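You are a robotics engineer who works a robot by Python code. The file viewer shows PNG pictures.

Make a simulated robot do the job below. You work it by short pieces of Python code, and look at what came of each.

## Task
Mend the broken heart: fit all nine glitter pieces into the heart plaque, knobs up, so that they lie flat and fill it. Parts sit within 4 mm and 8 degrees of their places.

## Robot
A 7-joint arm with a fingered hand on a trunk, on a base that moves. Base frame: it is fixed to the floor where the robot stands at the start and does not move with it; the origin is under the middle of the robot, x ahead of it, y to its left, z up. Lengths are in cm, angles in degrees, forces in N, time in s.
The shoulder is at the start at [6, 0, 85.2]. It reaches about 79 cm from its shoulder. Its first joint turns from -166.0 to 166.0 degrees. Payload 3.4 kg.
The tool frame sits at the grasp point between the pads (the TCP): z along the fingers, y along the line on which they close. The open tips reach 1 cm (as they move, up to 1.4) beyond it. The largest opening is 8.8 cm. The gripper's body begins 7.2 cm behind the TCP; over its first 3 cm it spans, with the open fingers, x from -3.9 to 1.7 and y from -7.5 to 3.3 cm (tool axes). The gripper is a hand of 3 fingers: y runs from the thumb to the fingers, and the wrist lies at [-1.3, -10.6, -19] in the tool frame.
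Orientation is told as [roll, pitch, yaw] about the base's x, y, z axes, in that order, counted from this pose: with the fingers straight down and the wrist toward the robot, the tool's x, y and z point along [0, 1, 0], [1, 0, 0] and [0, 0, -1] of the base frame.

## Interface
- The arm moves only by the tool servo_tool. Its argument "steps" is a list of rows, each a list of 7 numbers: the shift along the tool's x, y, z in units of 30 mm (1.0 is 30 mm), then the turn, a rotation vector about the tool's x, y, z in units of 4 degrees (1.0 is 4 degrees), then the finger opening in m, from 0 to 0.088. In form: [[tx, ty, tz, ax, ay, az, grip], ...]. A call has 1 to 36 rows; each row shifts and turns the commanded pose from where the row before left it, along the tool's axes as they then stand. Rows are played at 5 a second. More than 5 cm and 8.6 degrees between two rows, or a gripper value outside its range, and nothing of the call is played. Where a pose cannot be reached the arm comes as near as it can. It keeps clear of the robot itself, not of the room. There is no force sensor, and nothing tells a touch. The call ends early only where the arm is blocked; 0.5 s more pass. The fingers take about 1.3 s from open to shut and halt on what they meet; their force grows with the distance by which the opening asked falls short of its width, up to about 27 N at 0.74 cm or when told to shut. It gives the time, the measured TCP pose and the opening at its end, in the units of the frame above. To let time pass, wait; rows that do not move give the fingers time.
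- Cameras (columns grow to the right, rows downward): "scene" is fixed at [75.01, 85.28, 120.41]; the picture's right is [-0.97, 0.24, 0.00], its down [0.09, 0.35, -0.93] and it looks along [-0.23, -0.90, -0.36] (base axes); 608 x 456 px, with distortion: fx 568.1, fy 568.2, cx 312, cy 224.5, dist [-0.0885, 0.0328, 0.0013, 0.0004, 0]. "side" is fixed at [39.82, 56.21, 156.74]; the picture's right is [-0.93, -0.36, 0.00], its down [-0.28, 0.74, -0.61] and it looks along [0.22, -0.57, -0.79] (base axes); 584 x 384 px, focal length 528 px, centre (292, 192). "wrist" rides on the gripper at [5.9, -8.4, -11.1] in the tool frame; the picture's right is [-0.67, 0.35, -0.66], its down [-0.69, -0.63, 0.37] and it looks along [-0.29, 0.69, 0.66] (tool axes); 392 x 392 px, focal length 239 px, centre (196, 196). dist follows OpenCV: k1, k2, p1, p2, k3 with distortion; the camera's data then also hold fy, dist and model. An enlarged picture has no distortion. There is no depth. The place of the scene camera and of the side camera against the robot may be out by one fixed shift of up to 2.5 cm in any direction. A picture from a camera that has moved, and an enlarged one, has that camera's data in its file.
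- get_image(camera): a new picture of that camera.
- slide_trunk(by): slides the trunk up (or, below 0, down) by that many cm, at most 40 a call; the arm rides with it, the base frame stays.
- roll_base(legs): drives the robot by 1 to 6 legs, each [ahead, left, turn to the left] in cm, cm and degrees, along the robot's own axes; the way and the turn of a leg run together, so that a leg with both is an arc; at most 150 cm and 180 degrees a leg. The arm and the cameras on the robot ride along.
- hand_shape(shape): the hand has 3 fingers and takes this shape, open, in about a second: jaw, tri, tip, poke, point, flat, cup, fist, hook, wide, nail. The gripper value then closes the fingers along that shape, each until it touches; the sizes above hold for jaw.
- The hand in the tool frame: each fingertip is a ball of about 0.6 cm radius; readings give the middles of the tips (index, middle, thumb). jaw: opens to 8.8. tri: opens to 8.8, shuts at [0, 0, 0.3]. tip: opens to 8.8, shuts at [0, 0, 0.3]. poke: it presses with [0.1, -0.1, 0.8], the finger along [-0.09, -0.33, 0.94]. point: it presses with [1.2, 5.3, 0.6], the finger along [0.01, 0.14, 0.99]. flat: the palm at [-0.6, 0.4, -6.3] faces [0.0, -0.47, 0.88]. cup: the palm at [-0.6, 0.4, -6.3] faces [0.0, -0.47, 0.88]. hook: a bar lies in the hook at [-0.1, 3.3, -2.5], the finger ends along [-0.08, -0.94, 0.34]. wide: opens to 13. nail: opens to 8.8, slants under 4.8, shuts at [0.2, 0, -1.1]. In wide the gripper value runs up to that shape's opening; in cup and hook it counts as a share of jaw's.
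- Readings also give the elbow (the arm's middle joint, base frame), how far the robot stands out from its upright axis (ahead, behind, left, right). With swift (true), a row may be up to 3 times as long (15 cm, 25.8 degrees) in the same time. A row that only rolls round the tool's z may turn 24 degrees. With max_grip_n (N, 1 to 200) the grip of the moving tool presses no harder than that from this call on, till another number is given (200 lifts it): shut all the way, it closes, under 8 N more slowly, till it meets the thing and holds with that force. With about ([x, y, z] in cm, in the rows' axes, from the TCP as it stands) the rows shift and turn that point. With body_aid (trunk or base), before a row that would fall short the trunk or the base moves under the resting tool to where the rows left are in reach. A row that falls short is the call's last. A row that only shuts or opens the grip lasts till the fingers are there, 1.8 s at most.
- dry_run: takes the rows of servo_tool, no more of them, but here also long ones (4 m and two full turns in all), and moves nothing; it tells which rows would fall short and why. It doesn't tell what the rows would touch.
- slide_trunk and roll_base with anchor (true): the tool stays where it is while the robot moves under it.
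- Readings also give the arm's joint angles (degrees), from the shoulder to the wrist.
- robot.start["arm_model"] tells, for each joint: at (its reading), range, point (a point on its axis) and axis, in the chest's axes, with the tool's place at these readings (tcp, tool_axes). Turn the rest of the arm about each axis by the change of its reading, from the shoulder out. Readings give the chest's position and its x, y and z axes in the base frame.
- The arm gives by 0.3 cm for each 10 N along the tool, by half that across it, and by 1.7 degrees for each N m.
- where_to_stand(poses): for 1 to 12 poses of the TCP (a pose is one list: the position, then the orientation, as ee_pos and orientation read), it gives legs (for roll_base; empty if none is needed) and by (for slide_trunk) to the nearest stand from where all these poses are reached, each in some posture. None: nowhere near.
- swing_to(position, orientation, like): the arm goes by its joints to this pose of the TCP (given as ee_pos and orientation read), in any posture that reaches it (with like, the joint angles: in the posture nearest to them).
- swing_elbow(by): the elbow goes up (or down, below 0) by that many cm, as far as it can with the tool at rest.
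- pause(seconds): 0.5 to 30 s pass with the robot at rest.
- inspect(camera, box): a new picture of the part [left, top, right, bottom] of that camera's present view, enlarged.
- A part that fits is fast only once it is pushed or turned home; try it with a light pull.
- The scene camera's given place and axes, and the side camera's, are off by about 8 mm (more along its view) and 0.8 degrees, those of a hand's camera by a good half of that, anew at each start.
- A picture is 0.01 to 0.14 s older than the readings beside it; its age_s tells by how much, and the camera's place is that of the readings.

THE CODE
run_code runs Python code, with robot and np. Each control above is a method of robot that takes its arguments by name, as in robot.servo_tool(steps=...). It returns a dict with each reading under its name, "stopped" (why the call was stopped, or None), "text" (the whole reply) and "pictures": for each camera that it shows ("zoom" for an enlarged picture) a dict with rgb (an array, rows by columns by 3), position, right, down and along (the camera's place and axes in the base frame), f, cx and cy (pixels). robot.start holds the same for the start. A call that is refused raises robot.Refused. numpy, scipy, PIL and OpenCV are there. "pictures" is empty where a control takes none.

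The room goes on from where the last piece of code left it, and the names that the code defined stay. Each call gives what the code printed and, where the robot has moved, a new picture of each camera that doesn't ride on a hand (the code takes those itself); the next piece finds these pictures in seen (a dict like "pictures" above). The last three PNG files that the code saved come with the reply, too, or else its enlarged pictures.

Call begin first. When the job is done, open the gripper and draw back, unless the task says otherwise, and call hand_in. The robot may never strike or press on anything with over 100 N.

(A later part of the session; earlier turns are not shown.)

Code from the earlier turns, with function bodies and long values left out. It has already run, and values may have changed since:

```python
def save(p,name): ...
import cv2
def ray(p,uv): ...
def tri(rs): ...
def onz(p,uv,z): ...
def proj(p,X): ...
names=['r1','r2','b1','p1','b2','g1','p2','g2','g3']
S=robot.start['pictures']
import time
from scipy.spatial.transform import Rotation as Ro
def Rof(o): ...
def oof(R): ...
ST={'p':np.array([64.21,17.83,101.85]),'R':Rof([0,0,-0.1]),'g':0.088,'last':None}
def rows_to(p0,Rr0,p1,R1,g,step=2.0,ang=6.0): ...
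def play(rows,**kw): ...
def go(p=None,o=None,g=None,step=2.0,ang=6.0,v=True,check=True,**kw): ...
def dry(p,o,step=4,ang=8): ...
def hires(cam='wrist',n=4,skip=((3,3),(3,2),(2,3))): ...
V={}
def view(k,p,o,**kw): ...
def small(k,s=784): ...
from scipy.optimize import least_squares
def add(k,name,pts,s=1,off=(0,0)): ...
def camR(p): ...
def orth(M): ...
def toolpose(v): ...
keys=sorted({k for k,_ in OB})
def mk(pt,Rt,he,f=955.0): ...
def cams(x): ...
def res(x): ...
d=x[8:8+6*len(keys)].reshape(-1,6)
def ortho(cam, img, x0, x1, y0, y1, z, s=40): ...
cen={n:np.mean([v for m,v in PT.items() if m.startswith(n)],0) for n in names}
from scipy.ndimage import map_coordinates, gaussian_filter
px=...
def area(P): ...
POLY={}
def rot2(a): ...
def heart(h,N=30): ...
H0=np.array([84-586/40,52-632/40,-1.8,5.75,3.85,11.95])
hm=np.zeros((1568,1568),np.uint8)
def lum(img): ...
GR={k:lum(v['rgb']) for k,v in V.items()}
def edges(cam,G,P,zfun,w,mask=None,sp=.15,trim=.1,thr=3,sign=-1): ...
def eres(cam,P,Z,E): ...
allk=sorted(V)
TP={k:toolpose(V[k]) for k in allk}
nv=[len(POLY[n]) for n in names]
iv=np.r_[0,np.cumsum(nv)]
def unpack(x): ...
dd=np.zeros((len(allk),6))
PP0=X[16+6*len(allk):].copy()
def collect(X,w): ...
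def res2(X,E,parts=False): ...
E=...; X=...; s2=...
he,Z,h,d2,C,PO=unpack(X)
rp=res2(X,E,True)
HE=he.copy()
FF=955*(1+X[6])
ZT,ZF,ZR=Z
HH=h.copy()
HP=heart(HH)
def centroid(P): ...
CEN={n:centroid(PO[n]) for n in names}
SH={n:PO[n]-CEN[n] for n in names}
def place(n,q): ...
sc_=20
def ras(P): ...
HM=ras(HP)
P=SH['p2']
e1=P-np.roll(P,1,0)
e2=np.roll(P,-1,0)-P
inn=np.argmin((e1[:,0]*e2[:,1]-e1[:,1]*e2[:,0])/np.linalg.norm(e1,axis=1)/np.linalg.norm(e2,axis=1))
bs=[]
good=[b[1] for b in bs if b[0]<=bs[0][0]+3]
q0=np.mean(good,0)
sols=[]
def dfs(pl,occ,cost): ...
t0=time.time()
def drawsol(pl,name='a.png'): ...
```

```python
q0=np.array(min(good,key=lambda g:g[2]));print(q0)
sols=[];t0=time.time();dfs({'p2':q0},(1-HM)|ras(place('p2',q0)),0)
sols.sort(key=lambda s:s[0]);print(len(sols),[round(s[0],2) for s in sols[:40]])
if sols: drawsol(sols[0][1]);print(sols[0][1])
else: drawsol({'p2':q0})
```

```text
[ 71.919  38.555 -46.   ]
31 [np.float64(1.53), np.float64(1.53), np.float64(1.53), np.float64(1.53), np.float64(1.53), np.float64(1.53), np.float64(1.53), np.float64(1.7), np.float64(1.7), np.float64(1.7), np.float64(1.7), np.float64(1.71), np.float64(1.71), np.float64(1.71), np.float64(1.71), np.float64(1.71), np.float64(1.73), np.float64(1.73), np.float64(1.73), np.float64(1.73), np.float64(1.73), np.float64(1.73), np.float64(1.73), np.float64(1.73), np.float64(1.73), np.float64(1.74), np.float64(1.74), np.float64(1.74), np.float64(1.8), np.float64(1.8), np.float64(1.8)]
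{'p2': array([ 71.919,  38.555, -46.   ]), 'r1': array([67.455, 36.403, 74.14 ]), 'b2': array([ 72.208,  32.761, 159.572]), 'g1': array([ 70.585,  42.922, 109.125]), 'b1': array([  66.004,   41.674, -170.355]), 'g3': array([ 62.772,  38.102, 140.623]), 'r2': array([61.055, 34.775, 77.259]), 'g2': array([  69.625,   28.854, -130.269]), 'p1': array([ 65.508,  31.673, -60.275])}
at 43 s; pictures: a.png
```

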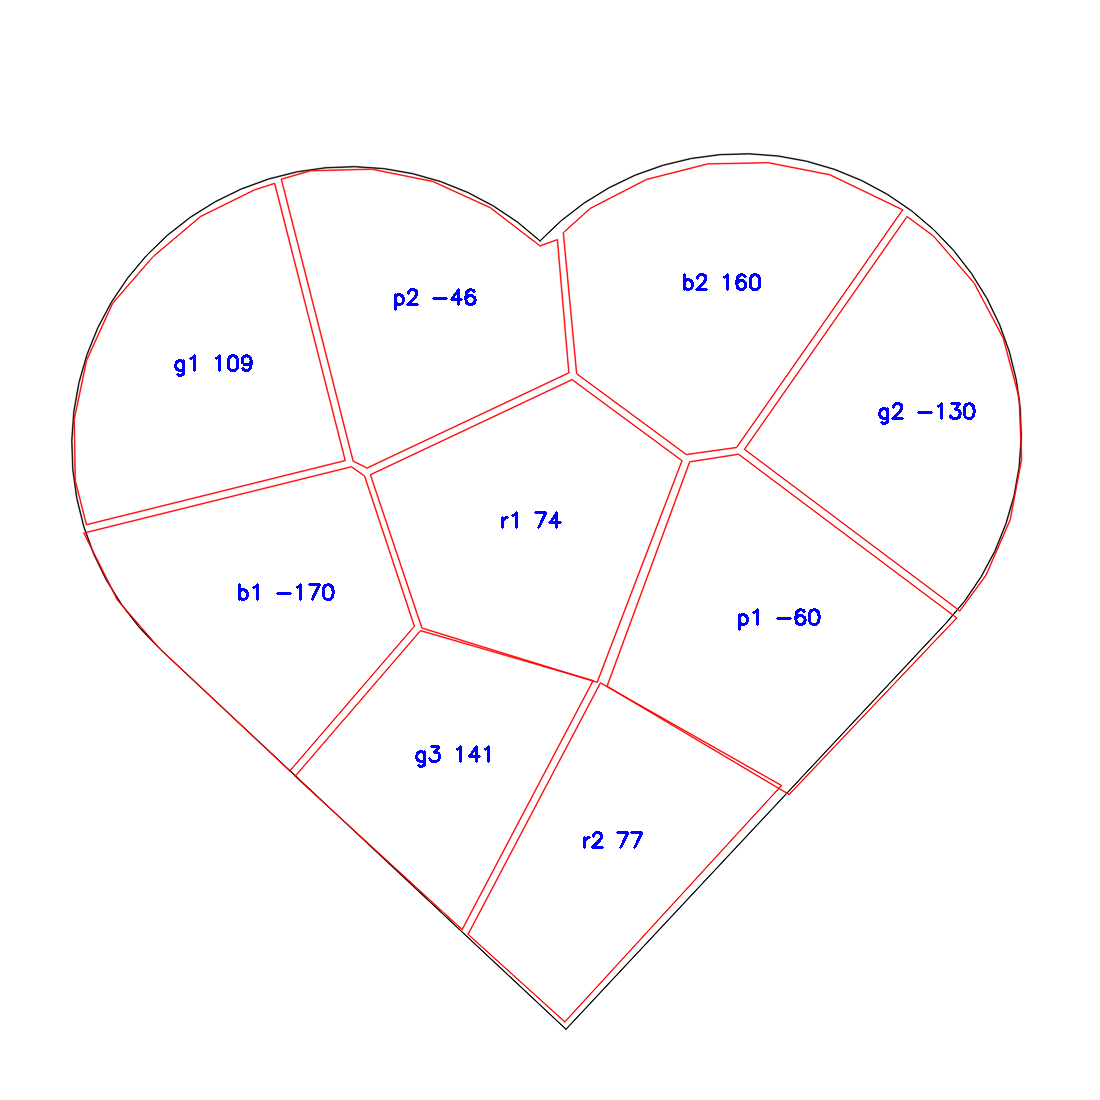

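```python
def offs(P,d):
    e=np.roll(P,-1,0)-P;e/=np.linalg.norm(e,axis=1)[:,None];n=np.stack([e[:,1],-e[:,0]],1);m=np.roll(n,1,0)
    return P+d*(n+m)/(1+(n*m).sum(1))[:,None]
def sdist(Q,P):
    a=P[None];b=np.roll(P,-1,0)[None];q=Q[:,None];e=b-a
    t=np.clip(((q-a)*e).sum(2)/(e*e).sum(2),0,1);dv=q-(a+t[...,None]*e);D=np.linalg.norm(dv,axis=2).min(1)
    cond=((a[...,1]>q[...,1])!=(b[...,1]>q[...,1]))&(q[...,0]<e[...,0]*(q[...,1]-a[...,1])/(e[...,1]+1e-12)+a[...,0])
    return np.where(cond.sum(1)%2==1,-D,D)
def samp(P,sp=.4,trim=.3):
    o=[]
    for a,b in zip(P,np.roll(P,-1,0)):
        L=np.linalg.norm(b-a)
        if L<.8: continue
        m=max(1,int(L/sp));o+=[a+(b-a)*t for t in np.linspace(trim/L,1-trim/L,m)]
    return np.array(o)
G3=['g1','g2','g3']
def lay(x):
    S_={n:(offs(SH[n],x[29+G3.index(n)]) if n in G3 else SH[n]) for n in names}
    return {n:S_[n]@rot2(x[3*i+2]).T+x[3*i:3*i+2] for i,n in enumerate(names)},S_
SM={n:samp(SH[n]) for n in names}
def lres(x,verbose=False):
    L,S_=lay(x);r=[]
    for i,n in enumerate(names):
        Q=SM[n]@rot2(x[3*i+2]).T+x[3*i:3*i+2];o=x[29+G3.index(n)] if n in G3 else 0
        D=np.stack([abs(0)+sdist(Q,L[m])-o-x[27] for m in names if m!=n]+[-sdist(Q,HP)-o-x[28]],1)
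        r.append(D.min(1))
        if verbose: print(n,np.percentile(r[-1],[0,50,100]))
    return np.concatenate(r)
xl=np.r_[np.ravel([sols[0][1][n] for n in names]),.1,.1,.03,.03,.03]
sl=least_squares(lres,xl,loss='soft_l1',f_scale=.02);xl=sl.x;print(xl[27:]);lres(xl,True)
TG={n:xl[3*i:3*i+3].copy() for i,n in enumerate(names)};print(TG)
SH0=dict(SH);SH=lay(xl)[1];drawsol(TG)
r=robot.hand_shape(shape='tri');print(r['fingertips'],r['opening'])
go([66,25,90],[0,0,0],v=False)
for g in (.05,.035,.028,.022,.014):
    r=go(g=g,v=False);print(g,r['opening'],r['fingertips'])
z=robot.inspect(camera='wrist',box=[120,160,280,320])['pictures']['zoom'];save(z,'b.png')
sp=proj(S['scene'],ST['p'])[0];z=robot.inspect(camera='scene',box=[sp[0]-70,sp[1]-70,sp[0]+70,sp[1]+35])['pictures']['zoom'];save(z,'c.png')
```

```text
[0.091 0.068 0.057 0.017 0.029]
r1 [-0.01  -0.002  0.008]
r2 [-0.007  0.003  0.015]
b1 [-0.027  0.003  0.039]
p1 [-0.007  0.     0.01 ]
b2 [-0.015  0.     0.013]
g1 [-0.024 -0.002  0.047]
p2 [-0.012 -0.003  0.004]
g2 [-0.006  0.     0.015]
g3 [-0.027 -0.001  0.039]
{'r1': array([67.562, 36.358, 75.109]), 'r2': array([61.007, 34.711, 76.76 ]), 'b1': array([  65.976,   41.552, -169.51 ]), 'p1': array([ 65.666,  31.707, -59.868]), 'b2': array([ 72.315,  32.811, 160.036]), 'g1': array([ 70.535,  42.889, 110.271]), 'p2': array([ 71.939,  38.549, -44.917]), 'g2': array([  69.764,   28.936, -129.861]), 'g3': array([ 62.771,  37.979, 140.302])}
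[[0.71, 4.95, 0.17], [-0.63, 4.96, 0.35], [0.01, -4.97, 0.08]] 8.65
0.05 4.89 [[0.73, 3.1, 0.44], [-0.78, 2.97, 0.24], [0.01, -3.06, 0.31]]
0.035 3.42 [[0.7, 2.2, 0.26], [-0.8, 2.2, 0.28], [0.03, -2.06, 0.19]]
0.028 2.81 [[0.63, 1.96, 0.34], [-0.63, 1.94, 0.29], [0.01, -1.78, 0.17]]
0.022 2.06 [[0.66, 1.4, 0.23], [-0.69, 1.36, 0.23], [0.09, -1.12, 0.09]]
0.014 1.4 [[0.63, 1.21, 0.3], [-0.82, 1.2, 0.37], [-0.05, -1.18, 0.17]]
at 51 s; pictures: scene, side, a.png, b.png, c.png
```

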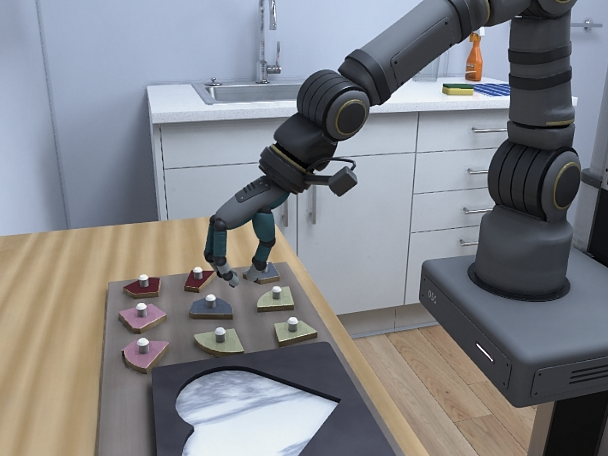

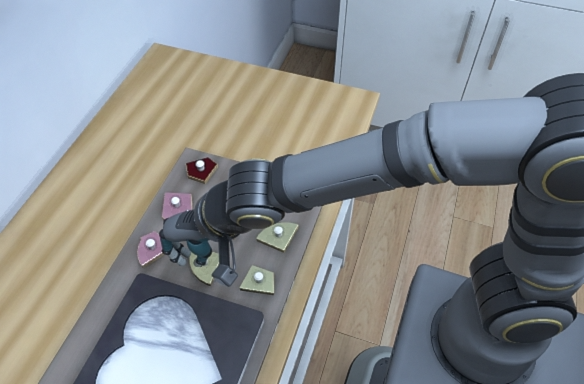

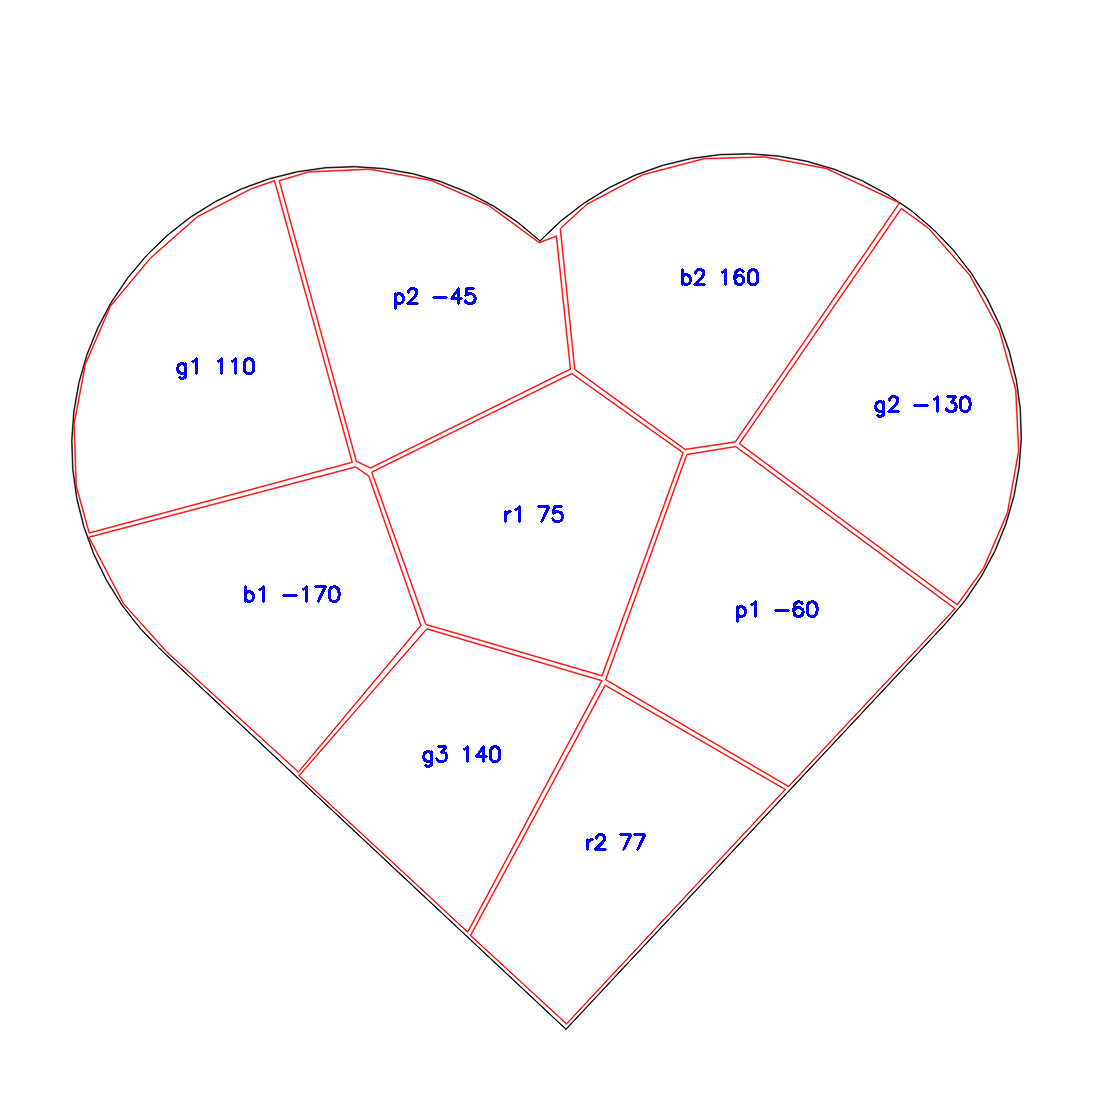

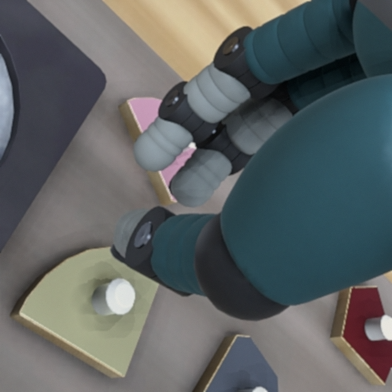

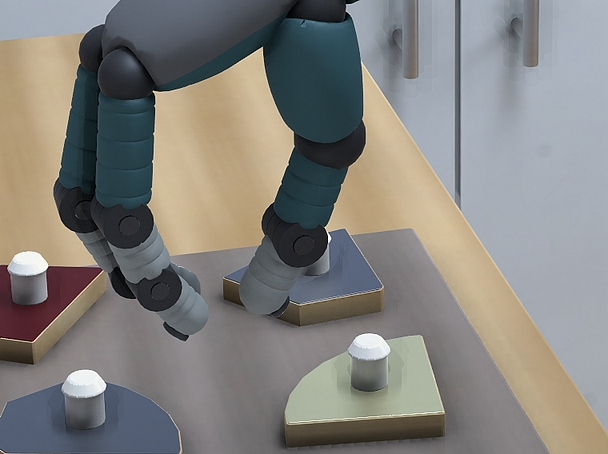

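```python
def circ(c,r,z,n=40):
    t=np.linspace(0,2*np.pi,n,endpoint=False);return np.c_[c[0]+r*np.cos(t),c[1]+r*np.sin(t),np.full(n,z)]
def crop_overlay(cam,img,center,half,curves,out=400,cols=None):
    u,v=proj(cam,center)[0];s=out/(2*half)
    M=np.array([[s,0,-(u-half)*s],[0,s,-(v-half)*s]]);im=cv2.warpAffine(img,M,(out,out),flags=cv2.INTER_CUBIC)
    for i,c in enumerate(curves):
        q=proj(cam,c)*s+M[:,2];cv2.polylines(im,[np.round(q*16).astype(np.int32)],True,(255,0,0) if cols is None else cols[i],1,cv2.LINE_AA,4)
    return im
T=[]
for k,n in [('a','b2'),('g','g2'),('c','p2'),('b','r1'),('h','b2'),('h','p1'),('l','r1'),('i','p2'),('a','r2'),('a','b1'),('c','g1'),('d','g3')]:
    c=CEN[n];dist=np.linalg.norm(C[k]['position']-[*c,ZT])
    T.append(crop_overlay(C[k],V[k]['rgb'],[*c,ZT+.8],2.0*955/dist,[circ(c,.65,ZT),circ(c,.72,ZT+1.6),circ(c,.45,ZT+2.0)],380))
save(np.vstack([np.hstack(T[i:i+4]) for i in (0,4,8)]),'a.png')
```

```text
at 51 s; pictures: a.png
```

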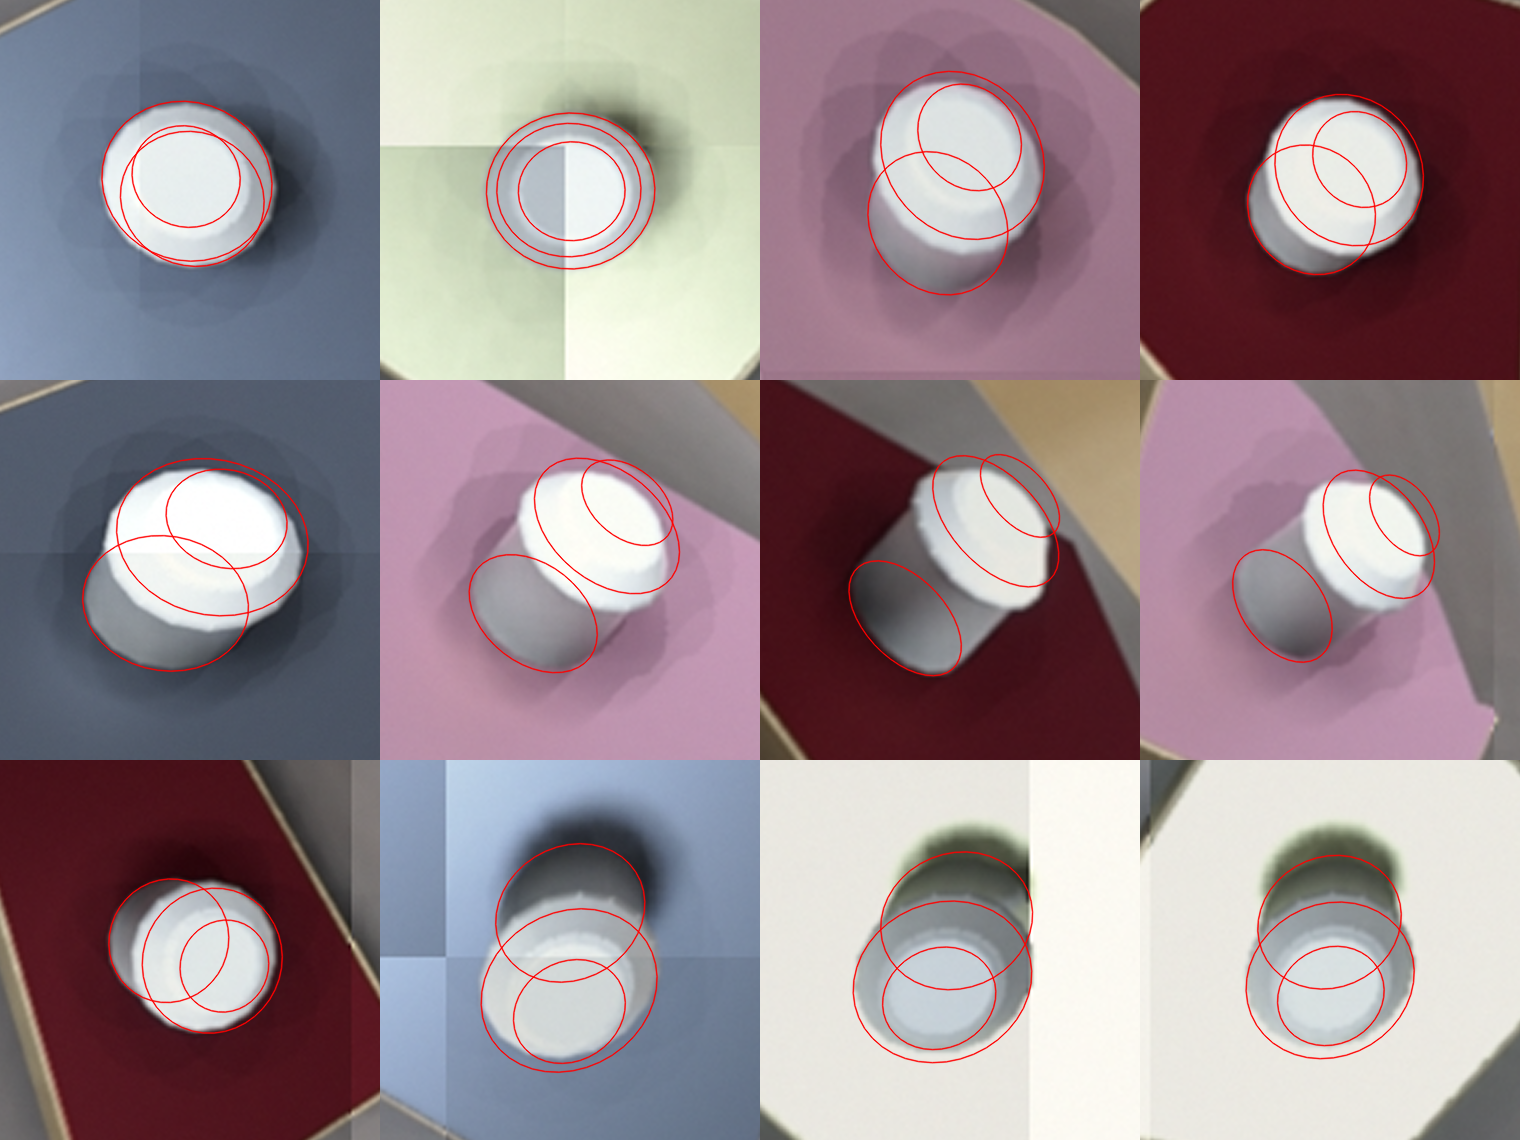

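```python
PLAN={'r2':-35,'g3':-40,'g2':50,'p1':0,'b2':-70,'p2':10,'g1':-45,'b1':-95,'r1':-35}
TH={n:TG[n][2] for n in names};TH['b1']+=360
def dryseq(poses):
    p,R=ST['p'],ST['R'];rows=[]
    for q,o in poses:
        rows+=rows_to(p,R,np.array(q,float),Rof(o),.03,20,50);p,R=np.array(q,float),Rof(o)
    return robot.dry_run(steps=rows)['text'].split('\n')[0]
for n,y in PLAN.items():
    print(n,y,y+TH[n],dryseq([([*CEN[n],86],[0,0,y]),([*CEN[n],79.2],[0,0,y]),([*CEN[n],86],[0,0,y]),([*(CEN[n]+TG[n][:2])/2,86],[0,0,y+TH[n]/2]),([*TG[n][:2],86],[0,0,y+TH[n]]),([*TG[n][:2],80.8],[0,0,y+TH[n]])]))
go([*CEN['r2'],88],[0,0,-35],g=.03)
go([*CEN['r2'],82]);ST['last']=robot.pause(seconds=.7);print(ST['last']['text'])
v=hires();save(v,'a.png')
```

```text
r2 -35 41.7600773760099 every row is in reach
g3 -40 100.30186072531822 every row is in reach
g2 50 -79.86120173966631 every row is in reach
p1 0 -59.86830758281491 every row is in reach
b2 -70 90.03552918162111 every row is in reach
p2 10 -34.916876333223385 every row is in reach
g1 -45 65.27078060026633 every row is in reach
b1 -95 95.49008400287326 every row is in reach
r1 -35 40.10897111676367 every row is in reach
cmd [70.059  0.093 88.   ] [  0.   0. -35.] got [70.0, 0.03, 87.9] [0.1, 0.2, -34.9] open 3.13 q [-0.1, 19.1, -22.0, 104.8, -6.6, 21.9, 21.5] t 53.7
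cmd [70.059  0.093 82.   ] [  0.   0. -35.] got [70.08, 0.12, 82.05] [0.0, 0.1, -34.8] open 3.13 q [0.3, 25.9, -21.6, 107.8, -5.7, 12.5, 22.9] t 54.7
t: 55.4
ee_pos: [70.07, 0.13, 82.06]
orientation: [0.0, 0.1, -34.8]
opening: 3.13
shape: tri
fingertips: [[0.69, 2.08, 0.26], [-0.78, 2.17, 0.29], [-0.02, -2.14, 0.24]]
joint angles: [0.3, 25.8, -21.6, 107.9, -5.7, 12.5, 22.9]
elbow: [37.55, 16.62, 119.13]
trunk travel left (down, up): [-44.5, 14.5]
robot x, y, heading: [17.87, 17.8, 0.2]
stands out: [56.8, 25.3, 25.0, 25.1]
chest position: [17.72, 17.93, 97.28]
chest axes: [[1.0, -0.0031, 0.0002], [0.0031, 1.0, -0.0003], [-0.0002, 0.0003, 1.0]]
at 55 s; pictures: scene, side, a.png
```

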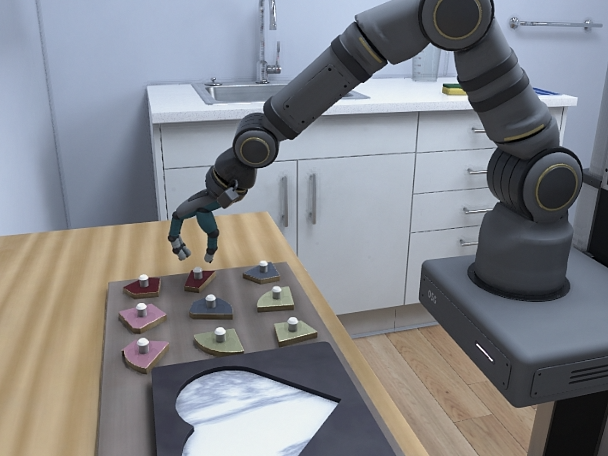

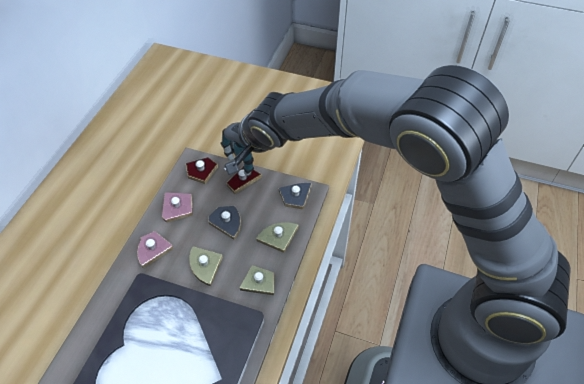

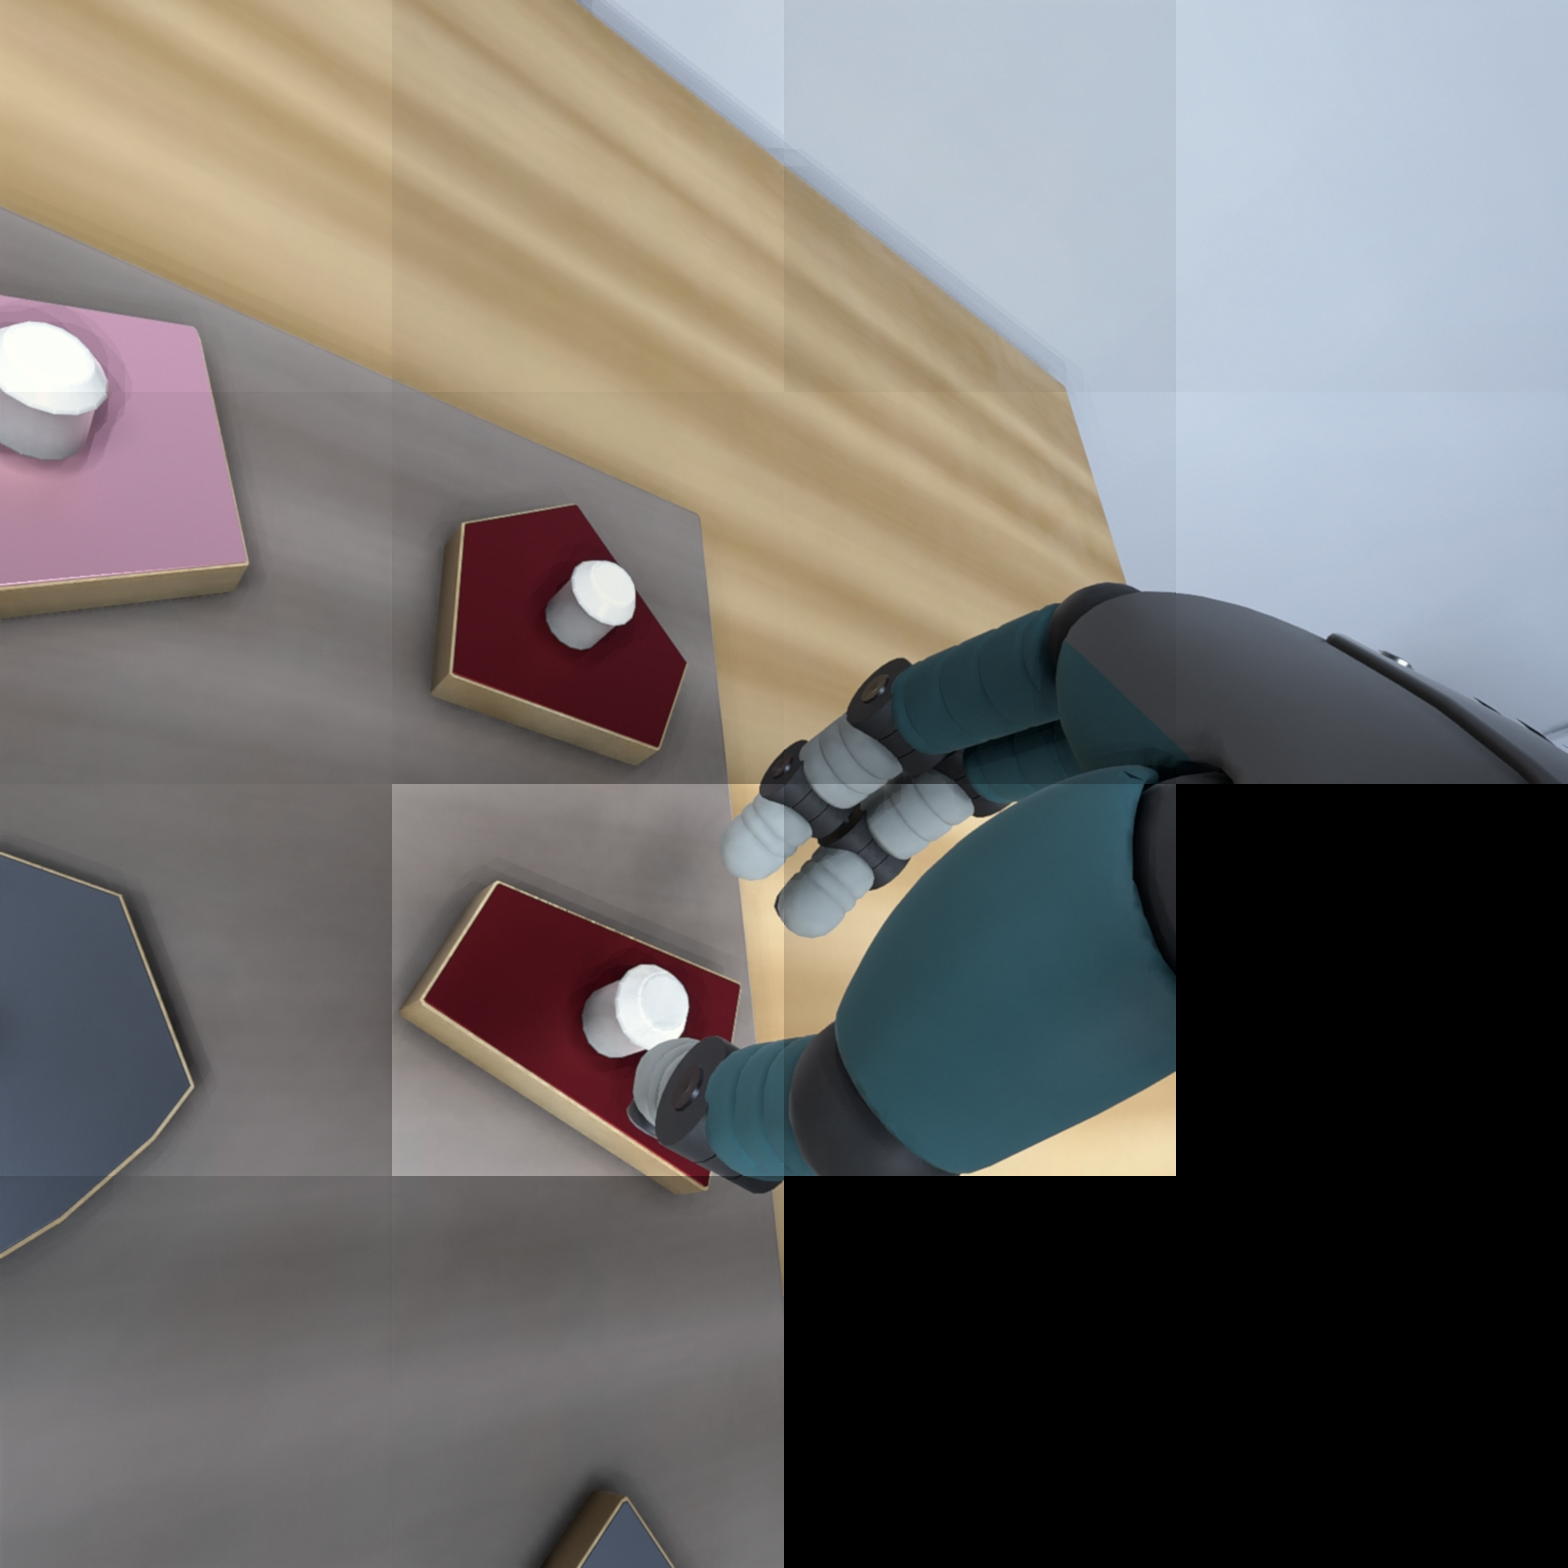

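```python
def Rz(a): return Ro.from_euler('z',a,degrees=True).as_matrix()
def yawof(R): return np.degrees(np.arctan2(R[1,0],R[0,0]))
W={n:(np.r_[CEN[n],ZT],np.eye(3)) for n in names}   # world poses of top faces
PLACED=[];THK=1.0;ZP=ZF+THK
def pts3(n,pose,dz=0,off=0):
    P=SH[n] if off==0 else offs(SH[n],off)
    return np.c_[P,np.full(len(P),dz)]@pose[1].T+pose[0]
SEAM=np.zeros((1568,1568),np.uint8)
for b in (392,784,1176): SEAM[b-3:b+3,:]=1;SEAM[:,b-3:b+3]=1
SEAM[784:,1176:]=1;SEAM[1176:,784:]=1
HMASK={'wide':hm}
m=SEAM.copy();cv2.fillPoly(m,[np.array([(712,850),(752,770),(860,660),(1100,570),(1300,600),(1568,730),(1568,1568),(784,1568),(784,1205),(740,1200),(618,1125),(625,1060),(660,1028),(825,1020),(835,950),(770,935),(765,890),(725,885)])],1);HMASK['open']=m
def hull(m,cam,X3,dil=0):
    X3=np.asarray(X3)
    if np.any((X3-cam['position'])@cam['along']<2): return
    q=np.round(proj(cam,X3)).astype(np.int32)
    if abs(q).max()>2e4: return
    hh=cv2.convexHull(q);cv2.fillConvexPoly(m,hh,1)
    if dil: cv2.polylines(m,[hh],True,1,2*dil+1)
def knob3(pose): return np.vstack([circ((0,0),.68,0,12),circ((0,0),.76,1.35,12),circ((0,0),.55,1.8,12)])@pose[1].T+pose[0]
def edges3(cam,G,P3,up,w,mask,sp=.2,trim=.15,thr=3,use=None,sign=-1):
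    out=[];n=len(P3);s=np.arange(-w-1,w+1.01,.25)
    for i in range(n):
        if use is not None and not use[i]: continue
        a,b=P3[i],P3[(i+1)%n];L=np.linalg.norm(b-a)
        if min((a-cam['position'])@cam['along'],(b-cam['position'])@cam['along'])<3: continue
        m=max(1,int((L-2*trim)/sp));t=(trim+(np.arange(m)+.5)*(L-2*trim)/m)/L if L>2*trim else np.array([.5])
        X3=a+t[:,None]*(b-a);uv=proj(cam,X3);e=np.diff(proj(cam,[a,b]),axis=0)[0];e/=np.linalg.norm(e);no=np.array([e[1],-e[0]])
        if (proj(cam,X3[:1]+np.cross(b-a,up)/L*.05)[0]-uv[0])@no<0:no=-no
        pts=uv[:,None]+s[None,:,None]*no
        ok=(pts.min((1,2))>3)&(pts[...,0].max(1)<G.shape[1]-4)&(pts[...,1].max(1)<G.shape[0]-4);pts=pts[ok];uv=uv[ok]
        if not len(uv): continue
        ok=~mask[np.round(pts[...,1]).astype(int),np.round(pts[...,0]).astype(int)].any(1);pts=pts[ok];uv=uv[ok]
        if not len(uv): continue
        pr=np.mean([map_coordinates(G,[(pts+e*d)[...,1],(pts+e*d)[...,0]],order=1) for d in (-2,0,2)],0)
        g=sign*(pr[:,8:]-pr[:,:-8])/2
        for q,gg in zip(uv,g):
            j=np.argmax(gg)
            if j==0 or j==len(gg)-1 or gg[j]<thr: continue
            dj=.5*(gg[j-1]-gg[j+1])/(gg[j-1]-2*gg[j]+gg[j+1]-1e-9)
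            out.append((i,*(q+no*(s[4+j]+dj*.25))))
    return np.array(out).reshape(-1,3)
def eres3(cam,P3,E):
    i=E[:,0].astype(int);a=proj(cam,P3[i]);b=proj(cam,P3[(i+1)%len(P3)])
    e=b-a;e/=np.linalg.norm(e,axis=1)[:,None];d=E[:,1:]-a
    return e[:,0]*d[:,1]-e[:,1]*d[:,0]
def dpose(pose,d): return (pose[0]+d[:3],Ro.from_rotvec(np.radians(d[3:6])).as_matrix()@pose[1])
FIXED={}
def fit(v,free={},held=None,mask='open',ws=(14,8,4,2.5,2.5),tool0=None,sig=(.15,.15),show=None,verbose=True,ignore=()):
    """free: name -> 6 sigmas (cm, deg); held: (name, pose in tool frame)"""
    G=lum(v['rgb']);T0=toolpose(v) if tool0 is None else tool0
    fn=list(free);up=np.array([0,0,1.])
    def un(x):
        T=dpose(T0,x[:6]);cam=mk(*T,HE,FF);Ps=dict(W)
        if held: Ps[held[0]]=(T[0]+T[1]@held[1][0],T[1]@held[1][1])
        of={n:0 for n in names}
        for i,n in enumerate(fn): Ps[n]=dpose(Ps[n],x[6+7*i:12+7*i]);of[n]=x[12+7*i]
        return T,cam,Ps,of
    def geo(Ps,of):
        g={n:pts3(n,Ps[n],0,of[n]) for n in names};g['Hf']=np.c_[HP,np.full(len(HP),ZF)];g['Hr']=np.c_[HP,np.full(len(HP),ZR)];g.update({k:f[0] for k,f in FIXED.items()});return g
    sg=np.r_[[sig[0]]*3,[sig[1]]*3,np.ravel([[*free[n],.02 if n in G3 else .005] for n in fn])]
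    x=np.zeros(len(sg))
    for w in ws:
        T,cam,Ps,of=un(x);g=geo(Ps,of);E={}
        base=HMASK[mask].copy()
        for n in names: hull(base,cam,knob3(Ps[n]),2)
        for n in names:
            if n in ignore: continue
            m=base.copy()
            for o in names:
                dz=Ps[o][0][2]-Ps[n][0][2]
                if o!=n and dz>.12: hull(m,cam,np.vstack([g[o],pts3(o,Ps[o],-min(dz,THK))]),3)
            e=edges3(cam,G,g[n],Ps[n][1][:,2],w,m)
            if len(e)>2:E[n]=e
        m=base.copy()
        for o in names: hull(m,cam,np.vstack([g[o],pts3(o,Ps[o],-THK)]),4)
        ed=np.roll(HP,-1,0)-HP;far=((cam['position'][:2]-HP)*np.c_[ed[:,1],-ed[:,0]]).sum(1)<0
        for k,u in (('Hf',far),('Hr',~far)):
            e=edges3(cam,G,g[k],up,w,m,thr=6,use=u,trim=.1,sp=.25)
            if len(e)>2:E[k]=e
        for k,f in FIXED.items():
            e=edges3(cam,G,g[k],up,w,m,thr=2,use=f[1](cam),trim=f[3],sp=.5,sign=f[2])
            if len(e)>2:E[k]=e
        sc=max(.7,w/4)
        def rf(x):
            T,cam,Ps,of=un(x);g=geo(Ps,of)
            r=np.concatenate([eres3(cam,g[k],e) for k,e in E.items()])
            return np.r_[np.sign(r)*np.sqrt(np.log1p((r/sc)**2))*.6,x/sg]
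        so=least_squares(rf,x,x_scale=sg,max_nfev=25);x=so.x
    T,cam,Ps,of=un(x);g=geo(Ps,of);sd_=np.sqrt(np.diag(np.linalg.inv(so.jac.T@so.jac)))
    if verbose:
        print(' tool',T[0],oof(T[1]),'d',x[:6],'sd',sd_[:3],{k:(len(e),round(float(np.median(abs(eres3(cam,g[k],e)))),1)) for k,e in E.items()})
        for i,n in enumerate(fn): print('  ',n,Ps[n][0],'yaw %.2f'%yawof(Ps[n][1]),'tilt',np.degrees(Ps[n][1][:2,2]).round(2),'d',x[6+7*i:13+7*i],'sd',sd_[6+7*i:9+7*i])
    if show:
        im=v['rgb'].copy()
        for k in E:
            if np.all((g[k]-cam['position'])@cam['along']>2) and k in names: cv2.polylines(im,[np.round(proj(cam,g[k])*16).astype(np.int32)],True,(0,255,255),1,cv2.LINE_AA,4)
            for q,r_ in zip(E[k][:,1:],eres3(cam,g[k],E[k])): cv2.circle(im,tuple(int(t) for t in np.round(q)),2,(0,255,0) if abs(r_)<1 else (255,0,0),-1)
        save(im[300:1500,:1176],show)
    return dict(T=T,cam=cam,P=Ps,E=E,x=x)
t0=time.time();F=fit(v,show='a.png');print(time.time()-t0)
```

```text
tool [69.994  0.229 82.149] [  0.107   0.148 -34.858] d [-0.077  0.193 -0.116  0.069  0.021  0.008] sd [0.005 0.006 0.011] {'r1': (64, 0.4), 'r2': (69, 0.6), 'b1': (10, 0.2), 'p1': (51, 0.1), 'b2': (26, 0.3)}
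2.17181396484375
at 55 s; pictures: a.png
```

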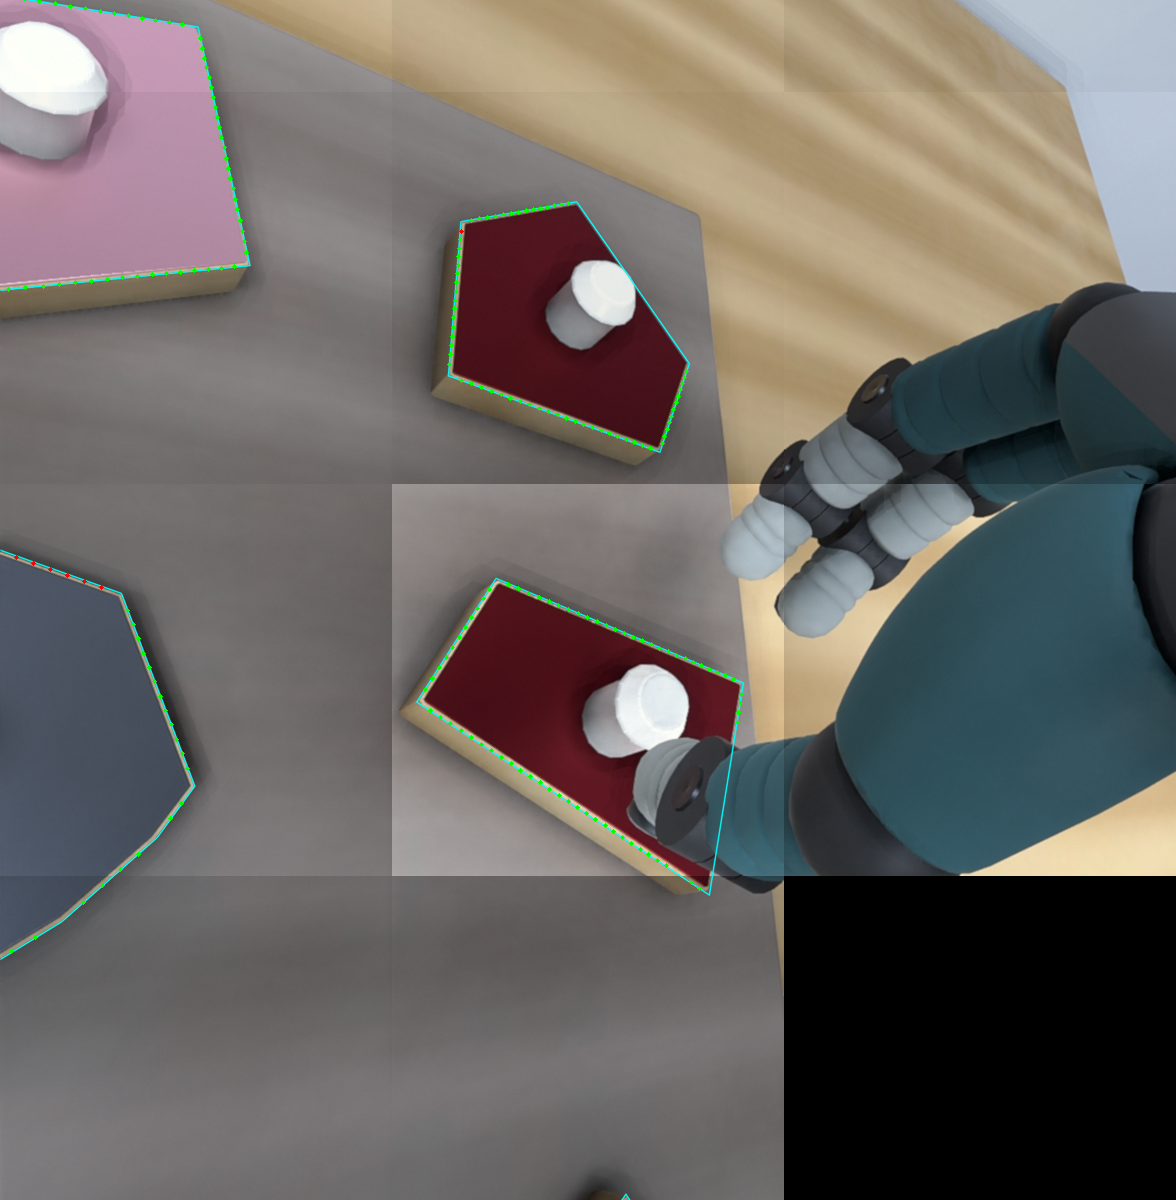

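```python
KN=np.array([-.04,.08,1.25])  # knob foot in the tool frame
SK=((3,3),(3,2),(2,3),(0,3),(1,3),(0,2))
def look(wait=.6,skip=SK):
    if wait: ST['last']=robot.pause(seconds=wait)
    return hires(skip=skip)
def corr(T,p,R,**kw):
    """move so that the true tool pose T goes to (p,R)"""
    Rn=R@T[1].T@ST['R'];return go(ST['p']+(np.array(p)-T[0]),oof(Rn),**kw)
def scenezoom(X3,half=45,cam='scene'):
    sp=proj(S[cam],np.array(X3)+OFFC[cam])[0];h_=half*(.75 if cam=='scene' else .66)
    Wd,Hd=(608,456) if cam=='scene' else (584,384)
    u=np.clip(sp[0],half,Wd-half);v_=np.clip(sp[1],h_,Hd-h_)
    return robot.inspect(camera=cam,box=[float(u-half),float(v_-h_),float(u+half),float(v_+h_)])['pictures']['zoom']
OFFC={'scene':np.array([1.5,0,0]),'side':np.array([1.5,0,-1.])}
n='r2';Rd=Rof([0,0,PLAN[n]])
corr(F['T'],W[n][0]-Rd@KN,Rd,step=.7)
v=look();F=fit(v,show='a.png');print(F['T'][1].T@(W[n][0]-F['T'][0]))
save(scenezoom([*CEN[n],79],50),'b.png')
```

```text
cmd [70.081  0.036 79.064] [ -0.107  -0.148 -35.142] got [70.06, -0.13, 79.09] [0.0, 0.1, -35.4] open 3.13 q [0.6, 30.3, -21.5, 108.2, -4.9, 8.0, 23.8] t 56.9
 tool [70.018  0.006 79.102] [  0.09    0.069 -35.365] d [-0.138  0.223  0.009  0.001 -0.038  0.066] sd [0.006 0.005 0.014] {'r1': (64, 0.5), 'r2': (40, 0.5), 'p1': (44, 0.2), 'b2': (24, 0.4)}
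[ 0.093 -0.015  1.14 ]
at 57 s; pictures: scene, side, a.png, b.png
```

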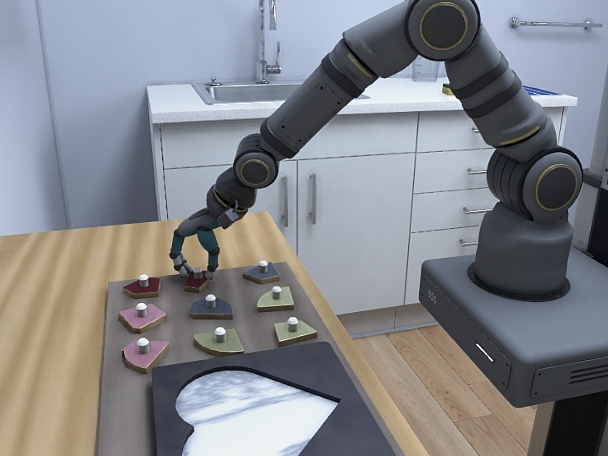

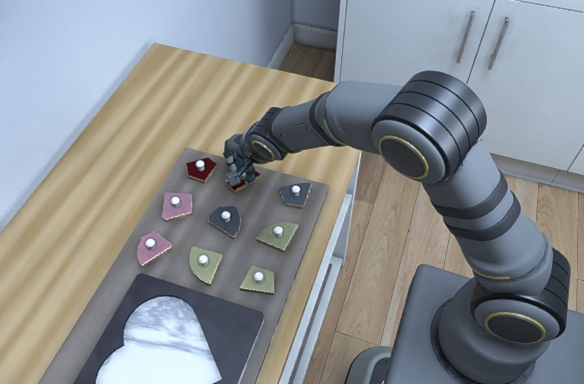

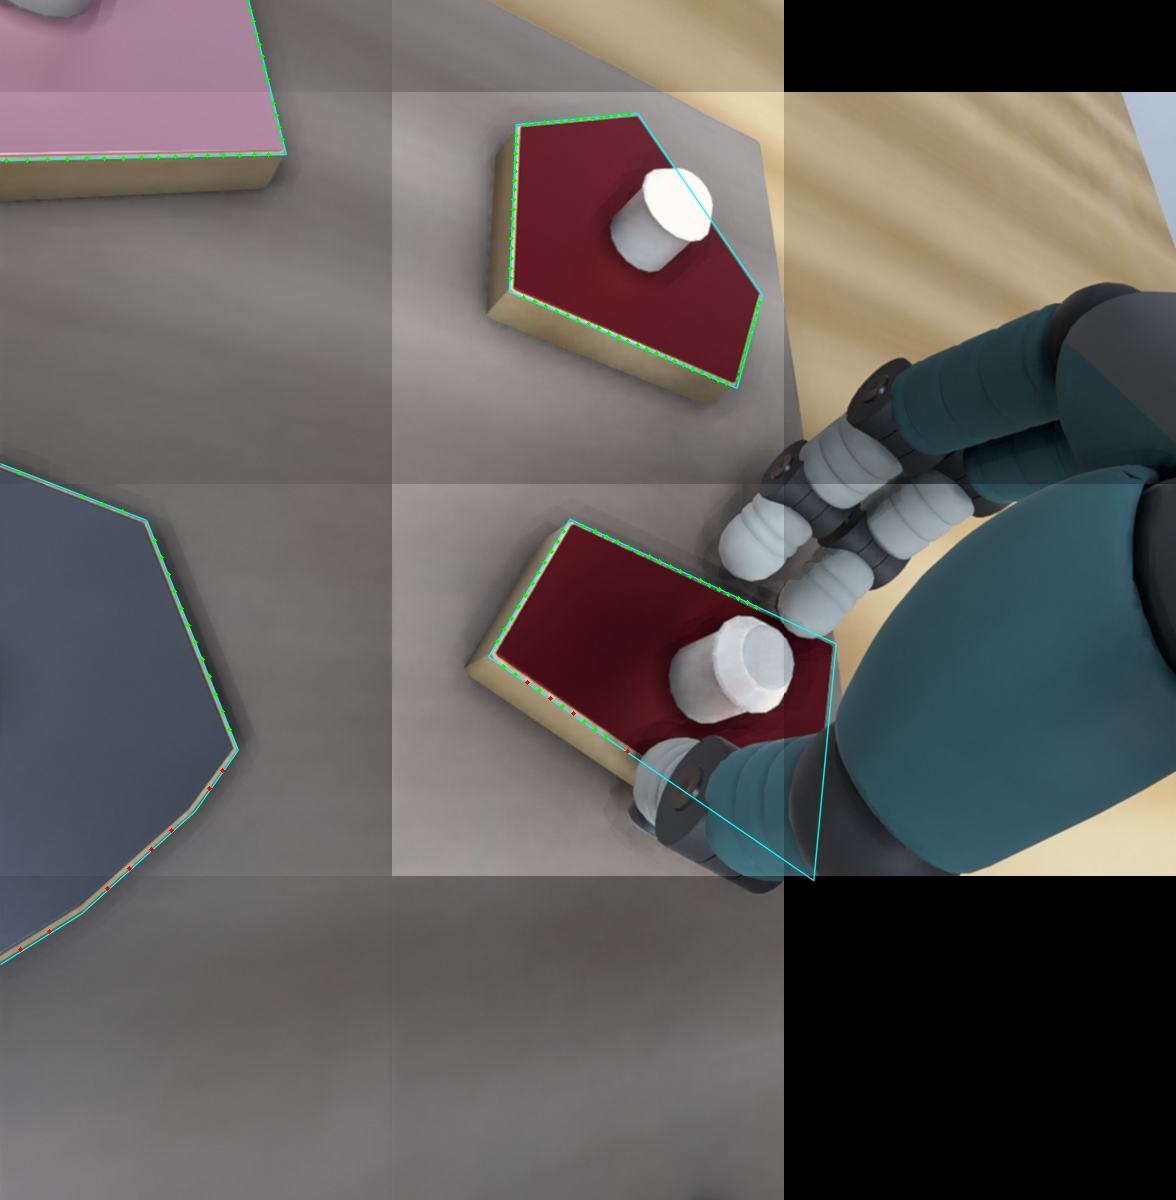

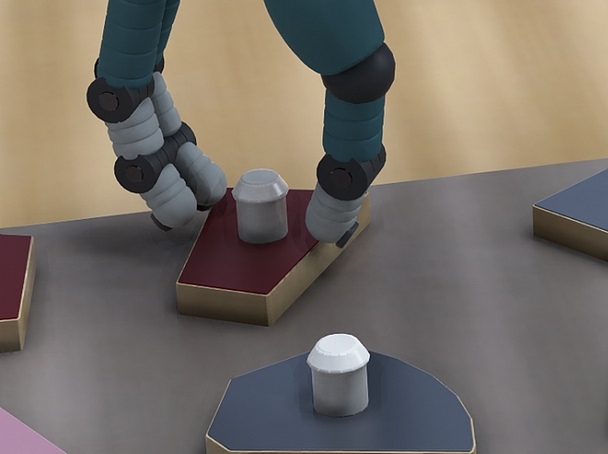

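```python
print('want',W[n][0]-Rd@KN)
for it in range(2):
    corr(F['T'],W[n][0]-Rd@KN,Rd,step=.7)
    v=look();F=fit(v);print(F['T'][1].T@(W[n][0]-F['T'][0]))
r=go(g=0.0,max_grip_n=6);print(r['fingertips'])
v=look(1.0);print(ST['last']['opening'],ST['last']['fingertips'])
save(v['rgb'][600:1300,400:1100],'a.png')
save(scenezoom([*CEN[n],79],50),'b.png')
```

```text
want [70.016  0.171 79.212]
cmd [70.08   0.201 79.174] [ -0.197  -0.217 -34.776] got [69.9, 0.17, 79.23] [-0.3, -0.1, -34.8] open 3.13 q [-0.6, 30.1, -22.4, 108.6, -5.3, 7.8, 24.0] t 58.0
 tool [69.956  0.242 79.184] [ -0.403  -0.117 -34.869] d [-0.065  0.093 -0.076 -0.076  0.006  0.076] sd [0.006 0.005 0.013] {'r1': (64, 0.5), 'r2': (40, 0.4), 'b1': (3, 0.0), 'p1': (46, 0.2), 'b2': (26, 0.4)}
[-0.055  0.167  1.222]
cmd [70.14   0.131 79.202] [  0.207  -0.101 -34.908] got [70.08, -0.01, 79.27] [0.0, 0.0, -34.7] open 3.13 q [0.8, 29.9, -21.1, 108.3, -5.0, 8.0, 23.4] t 59.2
 tool [70.022  0.164 79.267] [  0.048   0.089 -34.846] d [-0.082  0.016  0.045  0.037 -0.011 -0.021] sd [0.005 0.004 0.012] {'r1': (64, 0.5), 'r2': (39, 0.7), 'b1': (4, 0.7), 'p1': (46, 0.2), 'b2': (26, 0.3)}
[-0.038  0.073  1.304]
cmd [70.14   0.131 79.202] [  0.207  -0.101 -34.908] got [70.08, -0.0, 79.27] [0.0, 0.1, -34.7] open 0.81 q [0.8, 29.9, -21.1, 108.3, -5.0, 8.0, 23.4] t 61.4
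[[0.77, 0.66, 0.41], [-0.86, 0.87, 0.29], [0.0, -1.4, 0.36]]
0.75 [[0.66, 0.81, 0.26], [-0.79, 0.68, 0.26], [-0.1, -1.12, 0.13]]
at 62 s; pictures: scene, side, a.png, b.png
```

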